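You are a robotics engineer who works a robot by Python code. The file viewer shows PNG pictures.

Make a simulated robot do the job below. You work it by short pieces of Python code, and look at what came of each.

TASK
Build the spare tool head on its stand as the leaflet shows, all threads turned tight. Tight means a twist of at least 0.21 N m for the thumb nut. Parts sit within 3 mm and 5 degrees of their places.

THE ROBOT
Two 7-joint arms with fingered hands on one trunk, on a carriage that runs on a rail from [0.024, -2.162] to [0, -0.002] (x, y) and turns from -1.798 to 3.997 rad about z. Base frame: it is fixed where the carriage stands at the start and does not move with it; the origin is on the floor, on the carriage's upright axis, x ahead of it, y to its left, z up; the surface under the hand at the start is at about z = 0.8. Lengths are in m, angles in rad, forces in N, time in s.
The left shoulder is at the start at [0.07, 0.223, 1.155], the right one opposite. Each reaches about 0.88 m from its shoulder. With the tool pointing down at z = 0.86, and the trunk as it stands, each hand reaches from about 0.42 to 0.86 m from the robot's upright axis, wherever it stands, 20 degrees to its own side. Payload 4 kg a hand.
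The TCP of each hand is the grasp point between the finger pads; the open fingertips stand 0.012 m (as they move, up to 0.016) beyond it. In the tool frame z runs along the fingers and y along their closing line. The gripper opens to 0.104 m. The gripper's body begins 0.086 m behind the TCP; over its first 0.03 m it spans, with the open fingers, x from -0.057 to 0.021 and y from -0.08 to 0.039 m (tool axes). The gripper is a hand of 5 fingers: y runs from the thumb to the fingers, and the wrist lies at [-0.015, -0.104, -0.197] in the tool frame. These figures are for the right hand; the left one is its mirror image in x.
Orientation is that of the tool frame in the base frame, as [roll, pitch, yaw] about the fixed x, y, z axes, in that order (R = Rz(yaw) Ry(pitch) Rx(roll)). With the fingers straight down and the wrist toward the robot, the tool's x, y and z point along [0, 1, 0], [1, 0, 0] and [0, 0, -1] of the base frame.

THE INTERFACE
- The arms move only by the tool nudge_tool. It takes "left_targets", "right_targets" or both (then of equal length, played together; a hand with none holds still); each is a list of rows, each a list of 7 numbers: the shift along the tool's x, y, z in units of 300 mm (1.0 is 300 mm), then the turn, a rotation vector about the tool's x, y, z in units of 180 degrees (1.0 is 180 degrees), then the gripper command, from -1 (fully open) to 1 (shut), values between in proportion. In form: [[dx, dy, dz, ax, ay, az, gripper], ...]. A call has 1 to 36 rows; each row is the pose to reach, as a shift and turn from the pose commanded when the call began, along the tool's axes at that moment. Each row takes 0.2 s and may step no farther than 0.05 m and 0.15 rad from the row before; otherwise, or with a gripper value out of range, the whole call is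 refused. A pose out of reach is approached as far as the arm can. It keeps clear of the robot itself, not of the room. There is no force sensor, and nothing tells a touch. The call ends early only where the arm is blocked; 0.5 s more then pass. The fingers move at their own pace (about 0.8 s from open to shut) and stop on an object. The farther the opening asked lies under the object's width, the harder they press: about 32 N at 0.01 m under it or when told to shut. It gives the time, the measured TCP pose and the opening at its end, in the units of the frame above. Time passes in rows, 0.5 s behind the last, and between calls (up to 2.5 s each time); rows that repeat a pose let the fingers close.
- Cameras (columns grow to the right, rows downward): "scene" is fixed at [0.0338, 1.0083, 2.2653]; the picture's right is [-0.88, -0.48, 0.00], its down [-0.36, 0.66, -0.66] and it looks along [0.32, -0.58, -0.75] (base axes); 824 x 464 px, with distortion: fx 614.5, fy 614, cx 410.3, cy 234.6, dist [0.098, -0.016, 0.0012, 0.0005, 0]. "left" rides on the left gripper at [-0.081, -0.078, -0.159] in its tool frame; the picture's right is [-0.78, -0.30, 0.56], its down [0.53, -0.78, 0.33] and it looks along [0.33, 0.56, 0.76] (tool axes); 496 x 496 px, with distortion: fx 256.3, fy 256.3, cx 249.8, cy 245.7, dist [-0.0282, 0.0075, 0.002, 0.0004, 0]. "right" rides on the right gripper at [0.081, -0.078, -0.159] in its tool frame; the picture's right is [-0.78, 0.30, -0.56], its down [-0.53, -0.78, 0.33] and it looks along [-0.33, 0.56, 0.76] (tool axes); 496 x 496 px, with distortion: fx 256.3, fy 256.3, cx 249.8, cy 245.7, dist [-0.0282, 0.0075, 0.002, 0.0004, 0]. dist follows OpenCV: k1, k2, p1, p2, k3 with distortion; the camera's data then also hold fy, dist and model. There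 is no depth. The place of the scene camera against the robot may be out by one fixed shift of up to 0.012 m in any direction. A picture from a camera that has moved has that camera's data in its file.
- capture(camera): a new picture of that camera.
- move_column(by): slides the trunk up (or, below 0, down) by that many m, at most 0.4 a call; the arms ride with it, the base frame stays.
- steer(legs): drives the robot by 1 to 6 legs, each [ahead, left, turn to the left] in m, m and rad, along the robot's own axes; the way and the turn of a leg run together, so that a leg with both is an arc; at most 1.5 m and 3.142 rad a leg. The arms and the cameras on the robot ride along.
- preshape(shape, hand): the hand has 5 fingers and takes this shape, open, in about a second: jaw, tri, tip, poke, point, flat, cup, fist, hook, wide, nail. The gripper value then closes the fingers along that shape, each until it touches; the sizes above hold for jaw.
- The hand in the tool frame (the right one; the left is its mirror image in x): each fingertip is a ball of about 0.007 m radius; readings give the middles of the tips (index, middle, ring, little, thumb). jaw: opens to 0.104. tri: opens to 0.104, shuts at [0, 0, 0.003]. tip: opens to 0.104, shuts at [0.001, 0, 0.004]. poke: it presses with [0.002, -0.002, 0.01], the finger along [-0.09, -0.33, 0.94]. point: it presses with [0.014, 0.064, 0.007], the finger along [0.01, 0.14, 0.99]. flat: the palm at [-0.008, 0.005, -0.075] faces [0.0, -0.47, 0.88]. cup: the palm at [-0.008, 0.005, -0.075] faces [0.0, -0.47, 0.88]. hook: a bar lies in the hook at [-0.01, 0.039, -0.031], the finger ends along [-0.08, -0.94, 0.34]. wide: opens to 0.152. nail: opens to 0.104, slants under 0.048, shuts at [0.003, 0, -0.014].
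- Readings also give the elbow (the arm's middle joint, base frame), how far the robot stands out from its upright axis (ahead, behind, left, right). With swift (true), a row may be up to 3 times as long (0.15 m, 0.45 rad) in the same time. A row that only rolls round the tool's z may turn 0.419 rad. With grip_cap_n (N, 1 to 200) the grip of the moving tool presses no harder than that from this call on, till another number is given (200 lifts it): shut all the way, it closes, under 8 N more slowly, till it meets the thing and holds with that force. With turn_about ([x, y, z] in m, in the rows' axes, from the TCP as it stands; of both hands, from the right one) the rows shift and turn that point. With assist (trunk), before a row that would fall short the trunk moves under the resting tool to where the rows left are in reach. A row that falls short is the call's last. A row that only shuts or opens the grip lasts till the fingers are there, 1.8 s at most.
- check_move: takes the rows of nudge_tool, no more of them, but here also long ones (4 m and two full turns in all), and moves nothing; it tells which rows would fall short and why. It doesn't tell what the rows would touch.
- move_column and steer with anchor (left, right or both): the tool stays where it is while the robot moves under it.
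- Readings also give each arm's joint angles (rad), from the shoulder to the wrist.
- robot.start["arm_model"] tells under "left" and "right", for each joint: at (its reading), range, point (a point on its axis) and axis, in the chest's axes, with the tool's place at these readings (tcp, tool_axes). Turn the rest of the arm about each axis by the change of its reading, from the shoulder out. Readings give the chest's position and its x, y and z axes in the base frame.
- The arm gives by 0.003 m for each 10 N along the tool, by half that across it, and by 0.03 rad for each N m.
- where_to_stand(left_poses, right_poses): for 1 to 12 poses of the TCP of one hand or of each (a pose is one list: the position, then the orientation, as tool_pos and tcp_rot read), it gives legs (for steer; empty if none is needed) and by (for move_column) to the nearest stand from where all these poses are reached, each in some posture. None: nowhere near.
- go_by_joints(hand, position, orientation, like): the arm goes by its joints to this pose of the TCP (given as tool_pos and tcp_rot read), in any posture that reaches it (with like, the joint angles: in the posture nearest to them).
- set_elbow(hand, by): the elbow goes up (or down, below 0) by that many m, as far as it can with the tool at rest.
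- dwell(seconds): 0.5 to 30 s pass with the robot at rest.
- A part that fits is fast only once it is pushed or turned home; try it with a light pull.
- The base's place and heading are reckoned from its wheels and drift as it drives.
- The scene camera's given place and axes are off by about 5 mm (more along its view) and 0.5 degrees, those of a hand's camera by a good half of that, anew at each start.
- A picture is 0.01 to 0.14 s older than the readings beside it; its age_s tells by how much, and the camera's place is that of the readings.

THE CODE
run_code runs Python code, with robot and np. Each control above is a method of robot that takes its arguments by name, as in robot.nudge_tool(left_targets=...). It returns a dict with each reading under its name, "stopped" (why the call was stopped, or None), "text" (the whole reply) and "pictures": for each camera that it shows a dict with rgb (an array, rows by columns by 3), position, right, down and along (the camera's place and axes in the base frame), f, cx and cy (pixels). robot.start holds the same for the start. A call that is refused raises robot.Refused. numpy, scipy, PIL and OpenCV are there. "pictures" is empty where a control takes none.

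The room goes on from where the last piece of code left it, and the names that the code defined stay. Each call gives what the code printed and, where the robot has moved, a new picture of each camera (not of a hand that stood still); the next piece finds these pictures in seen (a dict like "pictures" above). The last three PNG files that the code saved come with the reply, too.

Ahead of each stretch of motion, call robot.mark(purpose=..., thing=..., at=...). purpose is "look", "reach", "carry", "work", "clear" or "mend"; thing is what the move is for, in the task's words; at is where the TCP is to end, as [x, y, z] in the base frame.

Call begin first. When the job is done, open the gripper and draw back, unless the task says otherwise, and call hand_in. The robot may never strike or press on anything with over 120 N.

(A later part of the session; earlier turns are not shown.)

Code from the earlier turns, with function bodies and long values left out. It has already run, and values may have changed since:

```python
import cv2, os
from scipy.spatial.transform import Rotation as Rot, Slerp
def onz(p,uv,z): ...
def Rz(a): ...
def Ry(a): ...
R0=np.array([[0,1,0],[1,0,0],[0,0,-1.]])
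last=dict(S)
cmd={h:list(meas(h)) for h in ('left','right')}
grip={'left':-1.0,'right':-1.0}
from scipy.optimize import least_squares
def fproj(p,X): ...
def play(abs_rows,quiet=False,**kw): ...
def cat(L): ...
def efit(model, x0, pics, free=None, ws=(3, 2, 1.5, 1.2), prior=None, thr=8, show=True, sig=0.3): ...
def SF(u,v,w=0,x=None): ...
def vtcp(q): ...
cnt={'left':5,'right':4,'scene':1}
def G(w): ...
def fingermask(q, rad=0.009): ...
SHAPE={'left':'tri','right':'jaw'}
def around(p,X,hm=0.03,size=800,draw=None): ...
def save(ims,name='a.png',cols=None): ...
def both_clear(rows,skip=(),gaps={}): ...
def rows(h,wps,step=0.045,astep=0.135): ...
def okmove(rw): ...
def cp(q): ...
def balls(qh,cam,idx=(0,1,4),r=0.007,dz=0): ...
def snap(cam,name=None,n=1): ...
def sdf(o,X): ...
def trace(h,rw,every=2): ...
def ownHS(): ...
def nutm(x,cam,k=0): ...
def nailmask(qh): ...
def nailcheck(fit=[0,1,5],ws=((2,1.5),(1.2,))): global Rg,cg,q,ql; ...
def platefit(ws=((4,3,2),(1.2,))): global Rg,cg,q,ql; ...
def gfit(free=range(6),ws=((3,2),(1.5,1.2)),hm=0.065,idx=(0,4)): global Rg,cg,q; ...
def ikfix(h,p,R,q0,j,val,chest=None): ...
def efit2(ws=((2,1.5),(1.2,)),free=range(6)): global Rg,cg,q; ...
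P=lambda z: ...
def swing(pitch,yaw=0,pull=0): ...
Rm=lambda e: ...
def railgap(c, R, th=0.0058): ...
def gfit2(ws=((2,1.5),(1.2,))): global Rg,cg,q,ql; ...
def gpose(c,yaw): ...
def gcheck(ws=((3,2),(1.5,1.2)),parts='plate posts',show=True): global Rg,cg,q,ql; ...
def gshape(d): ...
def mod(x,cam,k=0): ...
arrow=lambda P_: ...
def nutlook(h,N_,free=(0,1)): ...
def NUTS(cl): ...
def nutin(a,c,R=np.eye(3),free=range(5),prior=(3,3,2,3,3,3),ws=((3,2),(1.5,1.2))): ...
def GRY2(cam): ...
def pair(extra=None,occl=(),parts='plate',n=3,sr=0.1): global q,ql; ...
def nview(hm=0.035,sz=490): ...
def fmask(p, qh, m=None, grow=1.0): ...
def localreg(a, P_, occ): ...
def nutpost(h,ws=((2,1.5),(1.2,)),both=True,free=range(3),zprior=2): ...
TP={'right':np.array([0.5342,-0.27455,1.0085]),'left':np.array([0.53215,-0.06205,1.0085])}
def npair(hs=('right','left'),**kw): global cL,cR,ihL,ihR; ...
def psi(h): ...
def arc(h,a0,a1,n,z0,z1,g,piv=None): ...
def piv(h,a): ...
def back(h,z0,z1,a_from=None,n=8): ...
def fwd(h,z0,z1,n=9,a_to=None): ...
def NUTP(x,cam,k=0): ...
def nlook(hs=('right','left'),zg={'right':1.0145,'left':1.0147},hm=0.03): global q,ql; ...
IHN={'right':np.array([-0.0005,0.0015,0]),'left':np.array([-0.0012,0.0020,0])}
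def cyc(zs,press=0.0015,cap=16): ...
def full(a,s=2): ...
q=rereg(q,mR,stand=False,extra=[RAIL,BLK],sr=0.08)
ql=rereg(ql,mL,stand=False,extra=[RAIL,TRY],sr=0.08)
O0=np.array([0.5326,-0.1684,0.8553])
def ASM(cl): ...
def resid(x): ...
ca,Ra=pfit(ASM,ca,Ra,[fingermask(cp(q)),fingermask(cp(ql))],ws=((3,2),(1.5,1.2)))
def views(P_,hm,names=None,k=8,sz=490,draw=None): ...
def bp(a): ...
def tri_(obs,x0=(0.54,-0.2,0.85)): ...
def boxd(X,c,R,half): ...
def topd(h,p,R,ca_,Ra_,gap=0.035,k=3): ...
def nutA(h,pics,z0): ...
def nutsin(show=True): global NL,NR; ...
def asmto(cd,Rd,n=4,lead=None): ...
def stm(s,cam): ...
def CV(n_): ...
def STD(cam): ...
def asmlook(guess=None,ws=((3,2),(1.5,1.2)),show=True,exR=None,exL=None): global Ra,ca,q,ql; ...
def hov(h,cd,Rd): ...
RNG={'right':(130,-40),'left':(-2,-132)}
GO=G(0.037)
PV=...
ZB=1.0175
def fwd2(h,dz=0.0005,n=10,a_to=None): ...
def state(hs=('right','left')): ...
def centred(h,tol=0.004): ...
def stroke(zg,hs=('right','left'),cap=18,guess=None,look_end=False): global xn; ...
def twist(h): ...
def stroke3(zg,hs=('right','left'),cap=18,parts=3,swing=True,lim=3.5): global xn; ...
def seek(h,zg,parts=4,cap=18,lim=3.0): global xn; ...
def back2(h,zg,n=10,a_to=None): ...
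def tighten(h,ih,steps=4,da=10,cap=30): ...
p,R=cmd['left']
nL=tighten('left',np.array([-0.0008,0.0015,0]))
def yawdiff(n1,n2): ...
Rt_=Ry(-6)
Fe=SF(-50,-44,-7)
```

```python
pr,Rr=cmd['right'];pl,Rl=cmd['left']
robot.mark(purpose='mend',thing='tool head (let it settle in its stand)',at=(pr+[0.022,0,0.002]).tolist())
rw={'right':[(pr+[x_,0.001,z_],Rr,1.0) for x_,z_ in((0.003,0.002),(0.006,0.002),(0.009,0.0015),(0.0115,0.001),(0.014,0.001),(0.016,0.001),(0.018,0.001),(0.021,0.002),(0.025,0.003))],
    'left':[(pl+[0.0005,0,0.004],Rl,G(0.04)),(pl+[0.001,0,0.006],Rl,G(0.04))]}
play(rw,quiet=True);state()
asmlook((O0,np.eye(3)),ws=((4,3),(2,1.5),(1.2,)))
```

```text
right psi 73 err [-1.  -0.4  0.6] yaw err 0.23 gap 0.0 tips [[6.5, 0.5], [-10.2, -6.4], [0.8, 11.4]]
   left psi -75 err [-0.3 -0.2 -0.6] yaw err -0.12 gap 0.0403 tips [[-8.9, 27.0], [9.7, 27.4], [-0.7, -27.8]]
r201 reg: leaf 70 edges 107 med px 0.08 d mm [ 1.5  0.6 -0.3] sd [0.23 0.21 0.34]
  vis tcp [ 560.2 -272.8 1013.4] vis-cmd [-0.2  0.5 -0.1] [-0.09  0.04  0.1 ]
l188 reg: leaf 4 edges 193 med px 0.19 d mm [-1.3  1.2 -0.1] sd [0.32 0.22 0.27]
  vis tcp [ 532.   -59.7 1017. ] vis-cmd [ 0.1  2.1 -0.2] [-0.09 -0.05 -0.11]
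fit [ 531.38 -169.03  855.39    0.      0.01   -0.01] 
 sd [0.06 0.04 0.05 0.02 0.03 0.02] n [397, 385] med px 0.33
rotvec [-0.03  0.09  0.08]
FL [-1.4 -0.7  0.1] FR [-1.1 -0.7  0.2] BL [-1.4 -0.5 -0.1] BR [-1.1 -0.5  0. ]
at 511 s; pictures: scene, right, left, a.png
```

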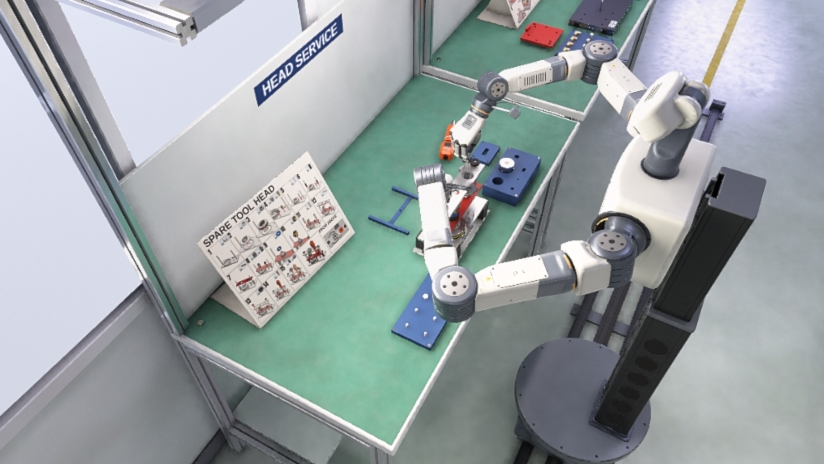

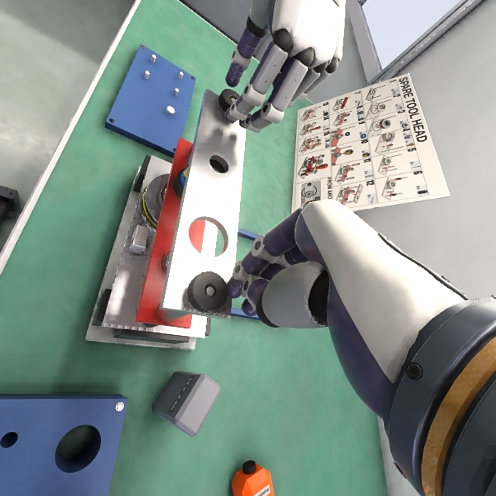

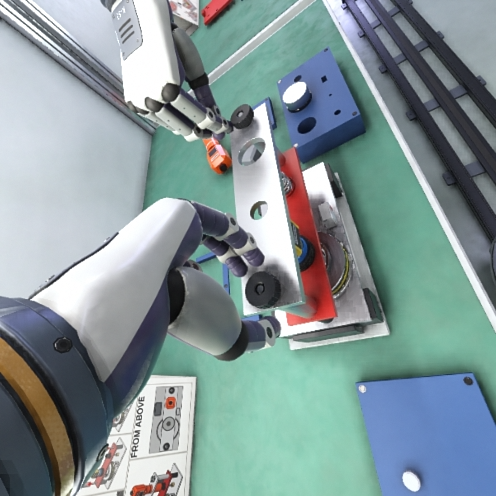

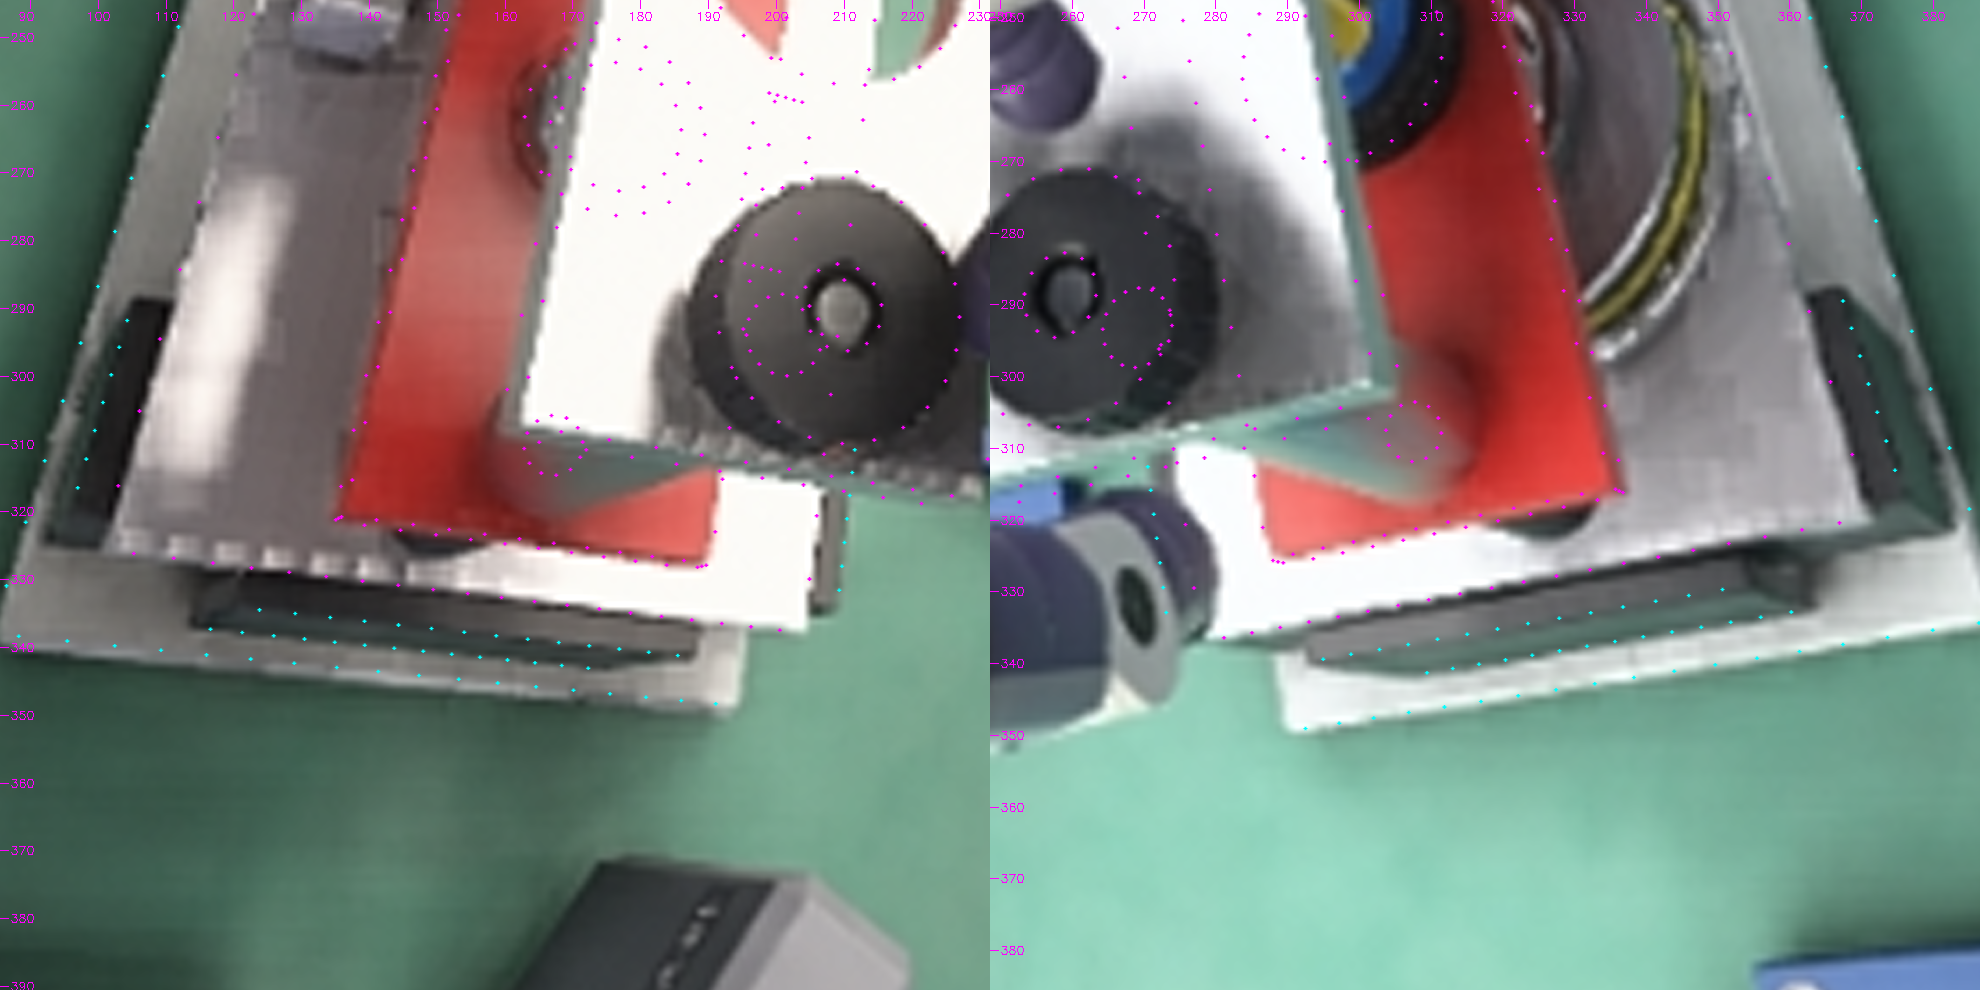

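```python
import inspect
from PIL import Image
ims=[]
for c in ('scene','left','right'):
    r=robot.capture(camera=c); im=r['pictures'][c]['rgb']
    ims.append(np.array(im))
Image.fromarray(ims[0].astype('uint8')).resize((1648,928),Image.LANCZOS).save('s.png')
Image.fromarray(np.hstack(ims[1:]).astype('uint8')).resize((1984,992),Image.LANCZOS).save('h.png')
print(cmd,grip,SHAPE,IHN,GO,ZB,RNG,PV)
print({k:v for k,v in last.items() if k not in('text','pictures')})
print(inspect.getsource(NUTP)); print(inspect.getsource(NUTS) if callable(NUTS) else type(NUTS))
```

```text
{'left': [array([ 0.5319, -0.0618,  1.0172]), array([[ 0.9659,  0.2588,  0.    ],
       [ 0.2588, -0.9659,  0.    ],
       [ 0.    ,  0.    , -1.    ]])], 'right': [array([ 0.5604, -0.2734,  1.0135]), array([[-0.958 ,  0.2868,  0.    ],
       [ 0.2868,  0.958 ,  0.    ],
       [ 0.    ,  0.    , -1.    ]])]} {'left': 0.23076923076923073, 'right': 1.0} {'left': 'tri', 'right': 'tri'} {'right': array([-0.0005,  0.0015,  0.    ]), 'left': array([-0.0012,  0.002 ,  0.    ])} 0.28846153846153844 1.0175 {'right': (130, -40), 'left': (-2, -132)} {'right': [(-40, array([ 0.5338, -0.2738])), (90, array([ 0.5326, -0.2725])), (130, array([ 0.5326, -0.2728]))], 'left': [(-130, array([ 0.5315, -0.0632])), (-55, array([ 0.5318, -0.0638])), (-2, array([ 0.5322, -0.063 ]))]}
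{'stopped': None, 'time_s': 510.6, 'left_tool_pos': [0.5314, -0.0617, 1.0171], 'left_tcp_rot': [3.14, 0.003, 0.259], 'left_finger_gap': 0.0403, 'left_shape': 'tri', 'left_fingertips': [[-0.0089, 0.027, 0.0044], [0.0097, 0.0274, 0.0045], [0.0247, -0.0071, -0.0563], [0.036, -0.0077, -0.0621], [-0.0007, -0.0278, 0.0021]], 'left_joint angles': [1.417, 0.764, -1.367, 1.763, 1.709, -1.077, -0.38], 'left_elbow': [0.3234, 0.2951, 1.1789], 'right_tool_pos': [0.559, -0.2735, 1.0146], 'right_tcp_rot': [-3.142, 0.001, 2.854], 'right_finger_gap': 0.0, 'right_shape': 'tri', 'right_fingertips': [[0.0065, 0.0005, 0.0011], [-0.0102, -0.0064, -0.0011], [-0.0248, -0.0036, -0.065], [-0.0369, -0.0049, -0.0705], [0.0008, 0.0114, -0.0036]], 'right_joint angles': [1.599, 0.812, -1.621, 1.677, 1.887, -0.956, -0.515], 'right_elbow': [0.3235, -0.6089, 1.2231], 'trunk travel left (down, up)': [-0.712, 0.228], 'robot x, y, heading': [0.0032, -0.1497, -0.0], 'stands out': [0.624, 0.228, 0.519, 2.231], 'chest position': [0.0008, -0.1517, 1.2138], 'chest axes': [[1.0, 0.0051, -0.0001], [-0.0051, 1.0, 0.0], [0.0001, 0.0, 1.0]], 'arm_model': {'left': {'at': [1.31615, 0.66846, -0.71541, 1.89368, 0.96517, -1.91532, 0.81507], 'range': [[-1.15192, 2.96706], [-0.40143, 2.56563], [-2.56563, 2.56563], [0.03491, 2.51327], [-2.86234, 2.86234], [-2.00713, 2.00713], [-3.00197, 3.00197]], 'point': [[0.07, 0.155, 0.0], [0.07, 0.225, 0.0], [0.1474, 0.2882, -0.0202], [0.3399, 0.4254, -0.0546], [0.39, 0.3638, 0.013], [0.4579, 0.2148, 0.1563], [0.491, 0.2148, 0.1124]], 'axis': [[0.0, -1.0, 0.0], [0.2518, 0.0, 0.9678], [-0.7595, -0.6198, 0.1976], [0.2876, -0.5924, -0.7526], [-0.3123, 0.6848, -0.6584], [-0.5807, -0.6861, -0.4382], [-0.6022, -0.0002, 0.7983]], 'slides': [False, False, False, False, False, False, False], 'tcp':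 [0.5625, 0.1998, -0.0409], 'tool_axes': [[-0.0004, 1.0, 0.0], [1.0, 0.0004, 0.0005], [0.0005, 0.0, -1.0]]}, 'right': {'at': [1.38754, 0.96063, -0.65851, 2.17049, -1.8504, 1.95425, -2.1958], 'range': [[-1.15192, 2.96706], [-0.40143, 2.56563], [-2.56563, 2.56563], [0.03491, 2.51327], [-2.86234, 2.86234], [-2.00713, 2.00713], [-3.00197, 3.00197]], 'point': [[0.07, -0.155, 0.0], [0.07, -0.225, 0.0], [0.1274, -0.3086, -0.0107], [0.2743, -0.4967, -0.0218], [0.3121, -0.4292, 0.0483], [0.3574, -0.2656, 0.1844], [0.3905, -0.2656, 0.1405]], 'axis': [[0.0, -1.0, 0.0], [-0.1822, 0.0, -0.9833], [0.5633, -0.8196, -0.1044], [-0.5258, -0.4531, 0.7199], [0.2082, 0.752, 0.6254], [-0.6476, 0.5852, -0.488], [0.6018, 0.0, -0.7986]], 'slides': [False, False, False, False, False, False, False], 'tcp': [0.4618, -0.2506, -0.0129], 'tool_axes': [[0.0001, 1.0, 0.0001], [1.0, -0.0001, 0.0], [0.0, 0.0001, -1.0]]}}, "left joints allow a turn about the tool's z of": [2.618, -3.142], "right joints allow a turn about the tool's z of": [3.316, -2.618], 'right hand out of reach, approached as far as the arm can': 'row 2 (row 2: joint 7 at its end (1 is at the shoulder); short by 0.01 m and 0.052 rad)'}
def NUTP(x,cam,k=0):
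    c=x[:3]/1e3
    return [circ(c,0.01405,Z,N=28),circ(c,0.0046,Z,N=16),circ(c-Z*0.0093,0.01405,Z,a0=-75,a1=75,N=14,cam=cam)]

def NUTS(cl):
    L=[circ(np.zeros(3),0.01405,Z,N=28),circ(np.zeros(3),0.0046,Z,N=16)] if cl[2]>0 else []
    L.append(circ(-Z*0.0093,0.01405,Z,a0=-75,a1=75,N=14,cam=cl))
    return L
at 511 s; pictures: s.png, h.png
```

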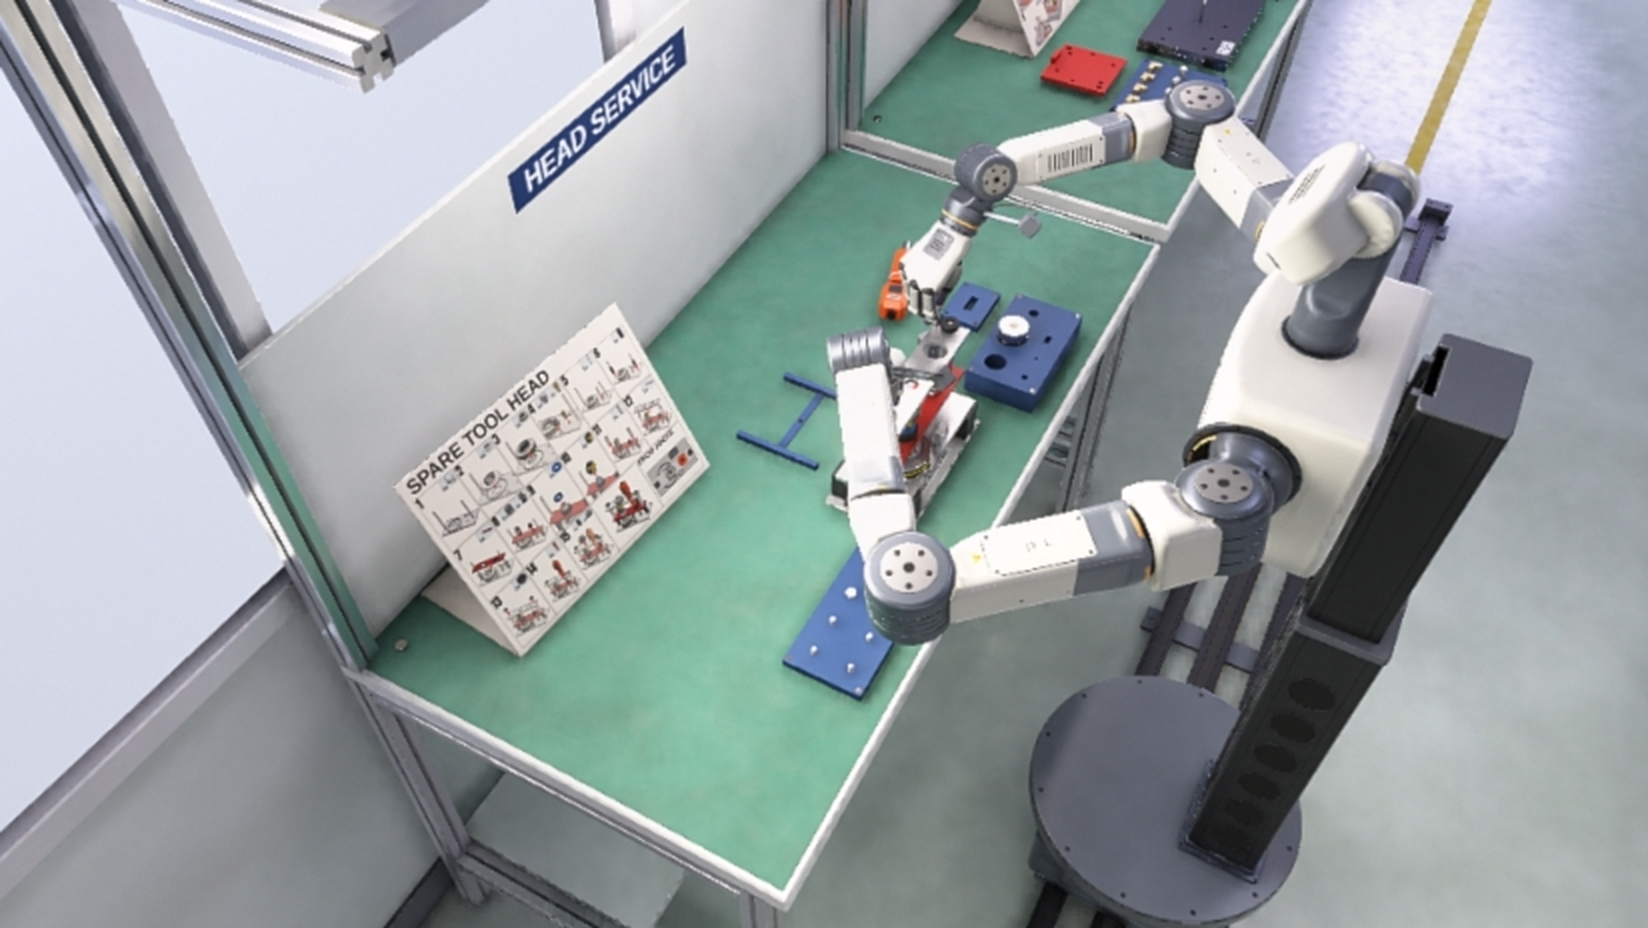

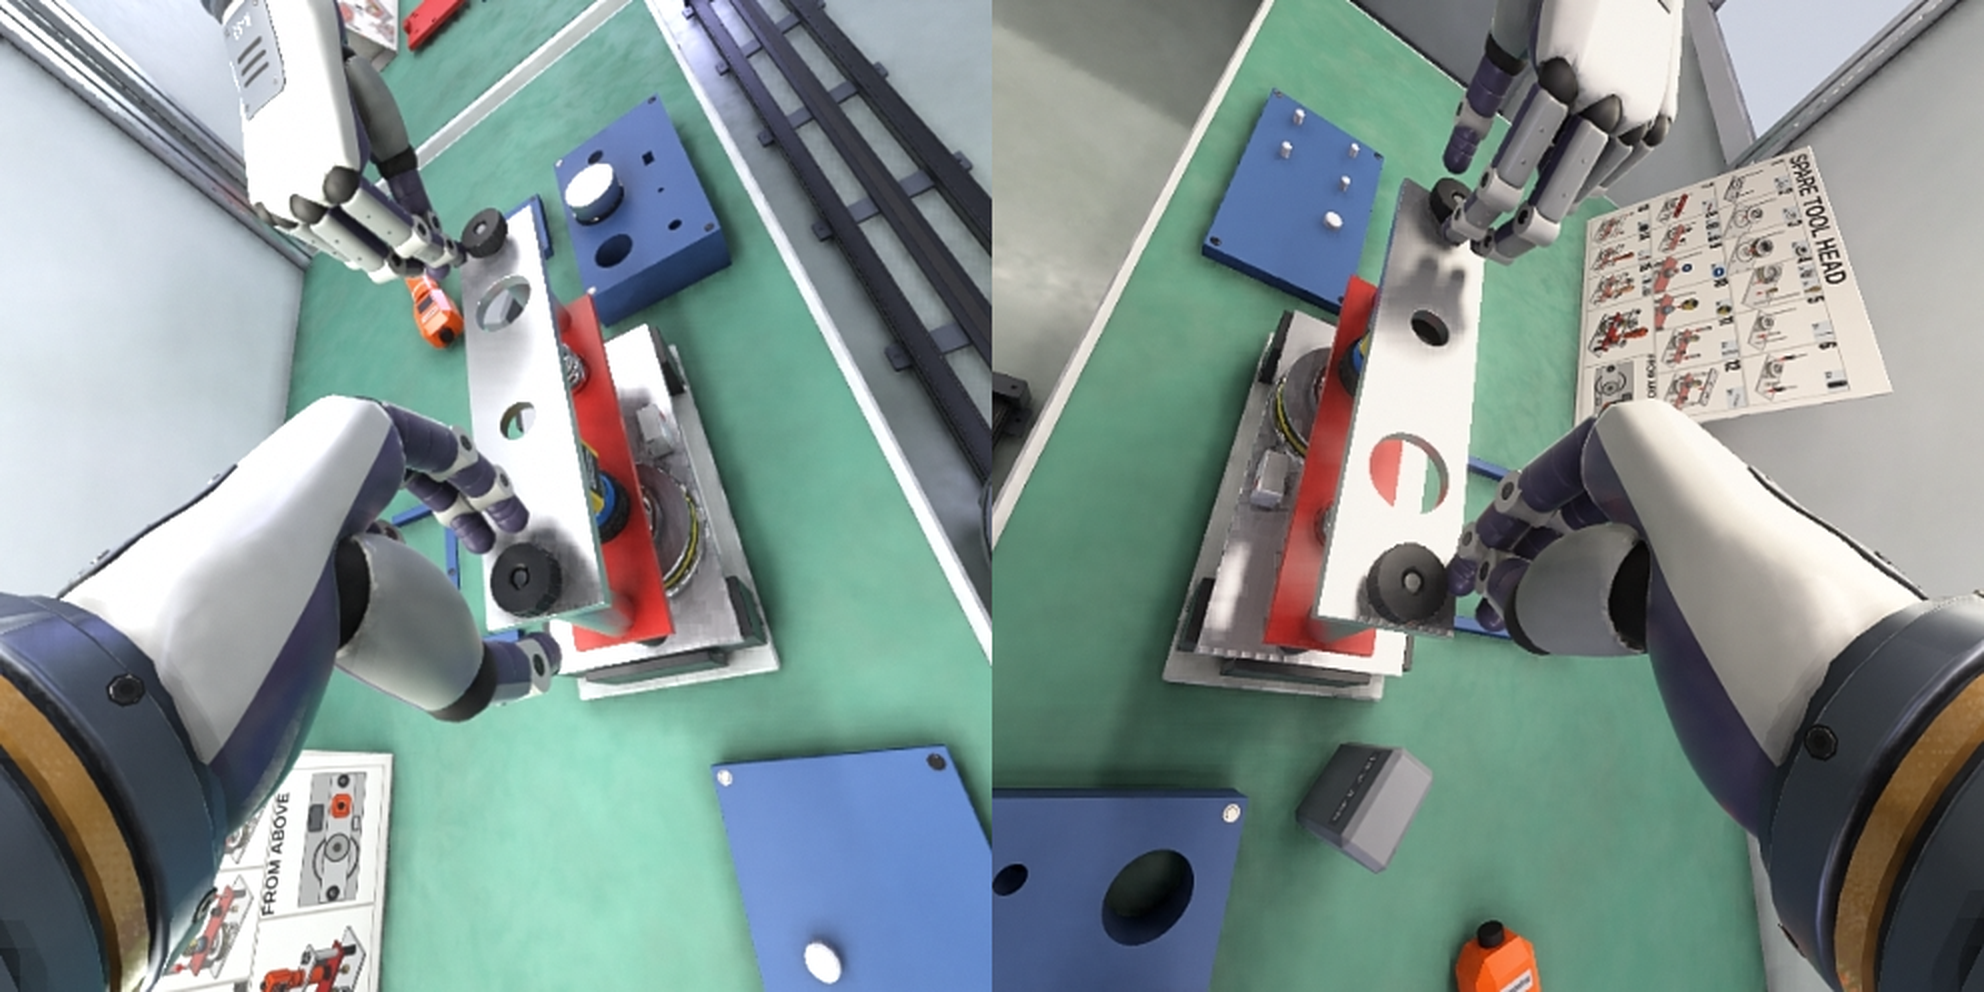

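```python
print(cnt)
for n_ in ['r%d'%i for i in range(192,202)]+['l%d'%i for i in range(178,189)]:
    try:
        a=CV(n_)
        vt=a.get('vt') or vtcp(a)
        R=vt[1]
        print(n_,'vt',(vt[0]*1e3).round(1),'psi %.0f'%np.degrees(np.arctan2(R[1,1],R[0,1])),'tips',(a['tips'][[0,1,4]]*1e3).round(1).tolist())
    except Exception as e:
        print(n_,'ERR',e)
print(a.keys())
```

```text
{'left': 188, 'right': 201, 'scene': 8}
r192 vt [ 532.7 -272.7 1012.7] psi -40 tips [[8.8, 16.8, 4.0], [-8.5, 17.1, 4.2], [1.9, -17.8, 3.2]]
r193 vt [ 534.7 -274.3 1012.4] psi 130 tips [[8.9, 25.4, 3.8], [-9.2, 26.6, 4.2], [0.0, -26.2, 3.2]]
r194 vt [ 533.7 -273.7 1012.6] psi -40 tips [[9.4, 15.6, 3.6], [-10.3, 15.0, 3.7], [-1.1, -19.2, 2.0]]
r195 vt [ 533.9 -276.2 1012. ] psi 130 tips [[9.1, 25.0, 4.4], [-9.6, 26.3, 3.7], [-0.1, -27.0, 2.1]]
r196 vt [ 527.1 -269.9 1011.9] psi 73 tips [[8.2, 6.4, 3.4], [-7.9, 15.1, 4.4], [9.8, -2.4, -1.3]]
r197 vt [ 530.1 -275.  1015.3] psi 73 tips [[8.9, 25.6, 4.0], [-9.4, 26.3, 4.1], [-0.2, -26.3, 2.8]]
r198 vt [ 535.5 -274.7 1012.5] psi 73 tips [[7.9, 24.8, 4.1], [-9.1, 25.2, 4.5], [-0.2, -26.3, 2.8]]
r199 vt [ 536.  -274.8 1011.2] psi 73 tips [[7.7, 12.2, 3.9], [-8.3, 10.3, 2.6], [-0.4, -17.6, 2.3]]
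r200 vt [ 538.1 -271.1 1014.4] psi 73 tips [[7.4, 4.7, 3.4], [-9.7, -7.0, -1.6], [0.7, 7.2, -2.4]]
r201 vt [ 560.2 -272.8 1013.4] psi 73 tips [[6.5, 0.5, 1.1], [-10.2, -6.4, -1.1], [0.8, 11.4, -3.6]]
l178 vt [ 533.9  -61.6 1012.8] psi -133 tips [[-8.4, 18.3, 3.3], [10.1, 16.2, 3.0], [1.3, -17.5, 2.8]]
l179 vt [ 534.6  -62.1 1010.5] psi -133 tips [[-9.2, 17.2, 4.3], [9.3, 16.5, 2.8], [1.3, -17.5, 2.8]]
l180 vt [ 529.7  -60.9 1012.7] psi -2 tips [[-8.7, 26.4, 3.6], [8.8, 26.2, 3.9], [0.4, -26.1, 3.4]]
l181 vt [ 534.6  -62.6 1009.1] psi -132 tips [[-9.4, 16.4, 4.9], [8.7, 16.0, 4.4], [-0.1, -17.9, 2.5]]
l182 vt [ 529.8  -61.5 1011.7] psi -2 tips [[-9.5, 25.8, 3.8], [9.5, 25.8, 3.6], [0.5, -26.2, 2.8]]
l183 vt [ 536.   -62.9 1008.4] psi -132 tips [[-8.2, 15.9, 4.6], [9.4, 9.9, 2.7], [2.7, -14.6, 1.0]]
l184 vt [ 532.4  -60.1 1011.1] psi -65 tips [[-7.7, 25.7, 3.6], [8.8, 26.6, 3.0], [0.5, -25.6, 2.4]]
l185 vt [ 535.8  -61.8 1012. ] psi -75 tips [[-8.3, 2.2, -0.5], [9.6, -8.9, -4.7], [-1.6, 16.7, -10.9]]
l186 vt [ 533.8  -58.  1014.1] psi -75 tips [[-8.5, 25.1, 2.4], [9.6, 26.4, 3.7], [0.2, -27.4, 3.2]]
l187 vt [ 534.   -58.1 1014. ] psi -75 tips [[-8.5, 25.1, 2.4], [9.6, 26.4, 3.7], [0.2, -27.4, 3.2]]
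l188 vt [ 532.   -59.7 1017. ] psi -75 tips [[-8.9, 27.0, 4.4], [9.7, 27.4, 4.5], [-0.7, -27.8, 2.1]]
dict_keys(['position', 'right', 'down', 'along', 'f', 'cx', 'cy', 'fy', 'dist', 'model', 'age_s', 'rgb', 'tool', 'cmd', 'hand', 'tips', 'raw', 'name', 'vt'])
at 511 s; pictures: none, as the robot has not moved
```

```python
ims=[]
for n_ in ['r192','r194','r196','r198','r199','r200','l179','l181','l183','l184','l185','l186']:
    a=CV(n_);h=a['hand']
    im=around(a,np.r_[TP[h][:2],1.006],0.04,490)
    im=np.array(im).copy();cv2.putText(im,n_,(10,480),0,1,(255,0,0),2);ims.append(im)
save(ims,'a.png',cols=4)
```

```text
at 511 s; pictures: a.png
```

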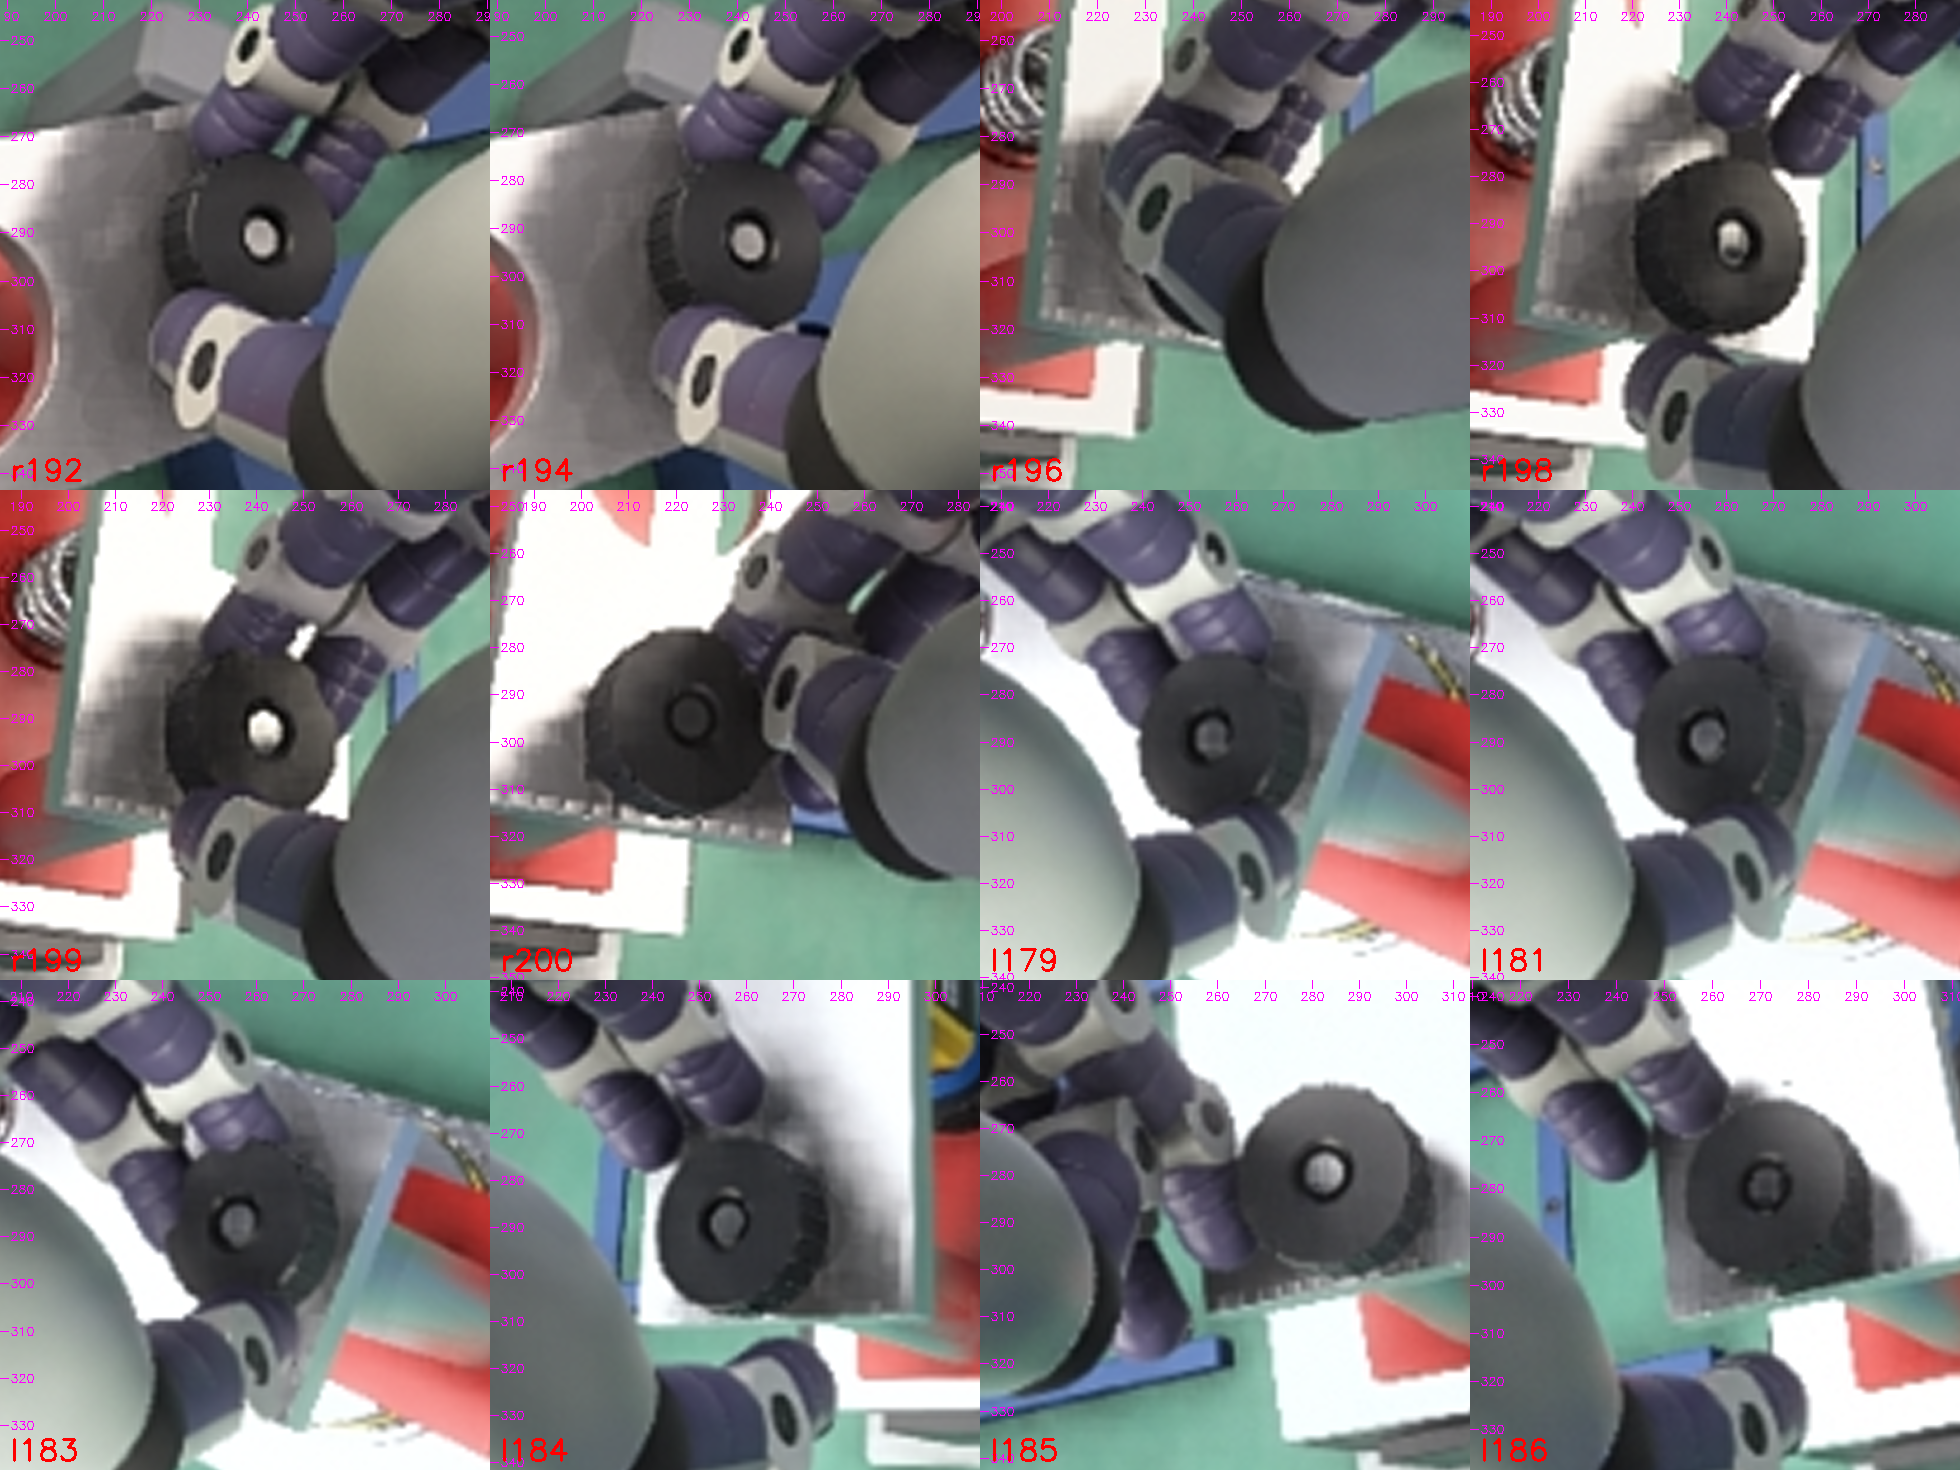

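```python
ims=[]
px={'r192':(242,291),'r194':(242.5,291),'r199':(242,294),'r200':(222,294.5),'l181':(259,290),'l183':(256,289),'l185':(281,279),'l179':(257,290)}
for n_,uv in px.items():
    a=CV(n_);h=a['hand'];v,Rv=a['vt']
    b=cp(a);b['mask']=fmask(a,a)
    c0=onz(a,np.array(uv,float),1.010)
    x=efit(NUTP,list(c0*1e3),[b],ws=(3,2,1.2),prior=(3,3,2),show=False)
    ih=Rv.T@(x/1e3-v)*1e3;t=a['tips'][[0,1,4]]*1e3
    print(n_,'nut',x.round(1),'in tool',ih.round(1),'dist',np.linalg.norm(t[:,:2]-ih[:2],axis=1).round(1),'below top',(t[:,2]-ih[2]).round(1))
    im=around(a,x/1e3,0.035,490,draw=[cat(NUTP(x,a['position']))[0],(balls(a,a['position']),(0,255,255))])
    im=np.array(im).copy();cv2.putText(im,n_,(10,480),0,1,(255,0,0),2);ims.append(im)
save(ims,'a.png',cols=4)
```

```text
r192 nut [ 535.  -274.6 1011.4] in tool [0.1 3.1 1.3] dist [16.3 16.4 21. ] below top [2.7 2.9 1.9]
r194 nut [ 534.8 -274.4 1011. ] in tool [0.3 1.3 1.6] dist [16.9 17.3 20.6] below top [2.  2.1 0.4]
r199 nut [ 537.  -273.9 1007.3] in tool [-0.8  1.1  3.9] dist [13.9 11.9 18.7] below top [-0.  -1.3 -1.6]
r200 nut [ 522.5 -274.8 1011.9] in tool [13.9 -8.   2.4] dist [14.3 23.6 20.2] below top [ 1.  -4.  -4.8]
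l181 nut [ 532.   -58.8 1011.2] in tool [-4.5 -1.  -2.2] dist [18.1 21.6 17.5] below top [7.1 6.6 4.7]
l183 nut [ 534.2  -62.8 1007.6] in tool [-1.4  1.1  0.8] dist [16.3 14.  16.2] below top [3.8 1.9 0.2]
l185 nut [ 511.4  -64.6 1011.9] in tool [-24.3  -3.6  -0.1] dist [17.  34.3 30.4] below top [ -0.4  -4.6 -10.8]
l179 nut [ 533.2  -60.1 1011. ] in tool [-2.3 -0.5 -0.5] dist [19.  20.6 17.4] below top [4.8 3.3 3.3]
at 511 s; pictures: a.png
```

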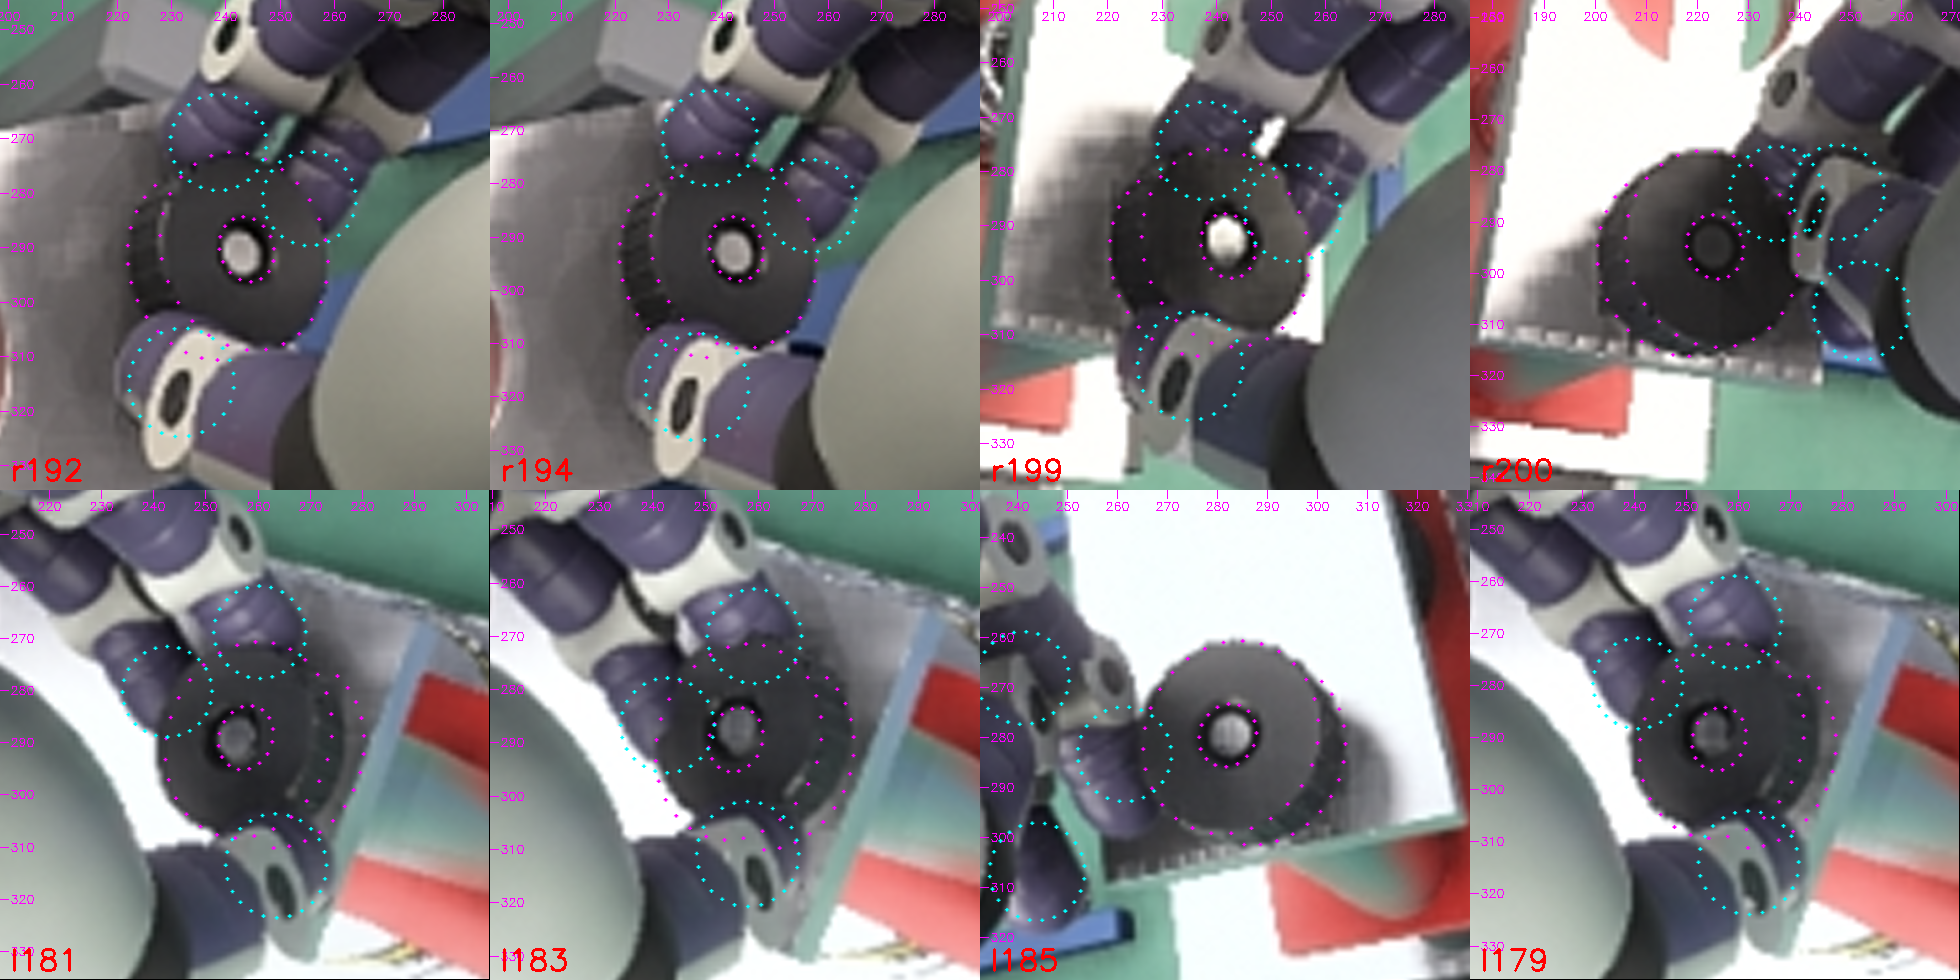

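```python
Rr_=cmd['right'][1].copy()
PST=np.array([0.5305,-0.2770,1.0135])
rr=rows('right',[((0.562,-0.2734,1.029),Rr_,1.0),((0.547,-0.275,1.031),Rr_,0.6),((PST[0],PST[1],1.028),Rr_,GO),(PST,Rr_,GO)])
rl=back2('left',1.0135,n=6,a_to=-4)
both_clear({'right':rr,'left':rl});okmove({'right':rr,'left':rl})
print([ (np.round(p*1e3,1).tolist(),round(g,2)) for p,R,g in rl])
```

```text
rows {'right': 4, 'left': 6} [(4.8, 'left', 'grey', 'thumb', 5), (4.8, 'right', 'grey', 'index', 3), (10.4, 'right', 'postR', 'middle', 3), (12.8, 'left', 'postL', 'index', 5), (14.9, 'right', 'silR', 'middle', 3), (16.0, 'left', 'silL', 'index', 5), (26.5, 'left', 'cube', 'index', 0)] {'right': np.float64(0.0001), 'left': np.float64(0.0001)} {'right': [1.6, 0.9, -1.6, 1.8, 1.9, -0.9, -0.4], 'left': [1.5, 0.7, -1.5, 2.1, 0.9, -1.5, 1.3]}
every row is in reach
[([532.3, -61.4, 1016.5], 0.29), ([531.7, -61.5, 1017.5], 0.29), ([531.1, -61.4, 1017.5], 0.29), ([530.7, -61.4, 1017.5], 0.29), ([530.3, -61.7, 1016.5], 0.29), ([530.3, -61.7, 1013.5], 0.29)]
at 511 s; pictures: scene
```

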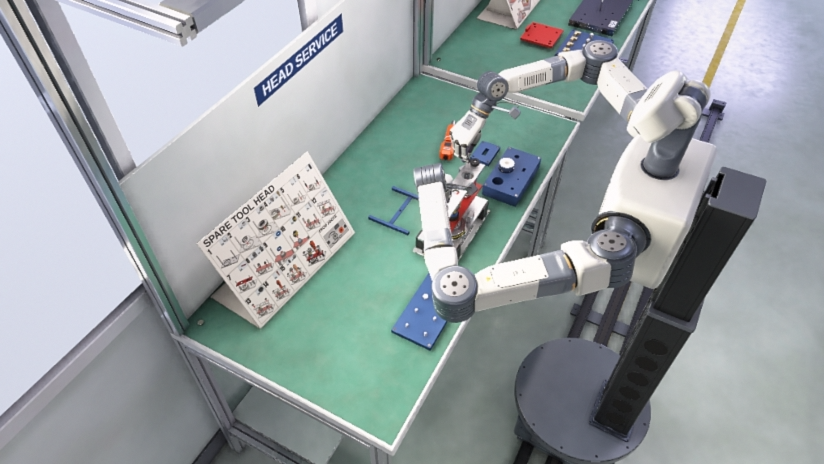

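```python
robot.mark(purpose='reach',thing='left thumb nut, to turn it tight (right hand steadies the top plate)',at=[0.5303,-0.0617,1.0135])
rr=rr[:2]+[rr[2]]*2+[(PST+[0,0,0.006],Rr_,GO),rr[3]]
play({'right':rr,'left':rl},grip_cap_n=22)
xn=nlook(('right','left'),zg={'right':1.010,'left':1.010})
```

```text
right pos [ 0.5289 -0.2808  1.0158] err mm [-1.6 -3.8  2.3] rot err deg [-0.03 -0.23  0.11] gap 0.0167 t 512.3
left pos [ 0.5308 -0.0627  1.0138] err mm [ 0.6 -1.1  0.3] rot err deg [-0.07 -0.14  0.21] gap 0.0375 t 512.3
r202 reg: leaf 68 edges 231 med px 0.12 d mm [2.  2.  0.8] sd [0.1  0.12 0.12]
  vis tcp [ 530.6 -278.8 1017.2] vis-cmd [ 0.1 -1.8  3.7] [ 0.04 -0.13  0.06]
right nut [ 534.3 -274.8 1011. ] in tool [-2.4  4.9  6.2] tips [[5.6, -3.2, -4.7], [-9.9, -1.8, -8.6], [-0.7, 6.2, -7.2]] 0.0167
l189 reg: leaf 34 edges 220 med px 0.24 d mm [0.5 1.5 0.9] sd [0.07 0.15 0.16]
  vis tcp [ 530.2  -59.5 1014.9] vis-cmd [-0.1  2.2  1.4] [-0.21 -0.08 -0.04]
left nut [ 532.4  -61.4 1010.8] in tool [-1.7  2.4  4.2] tips [[-7.7, 25.1, 3.7], [9.7, 26.6, 4.5], [0.2, -25.9, 3.0]] 0.0375
at 516 s; pictures: scene, right, left, a.png
```

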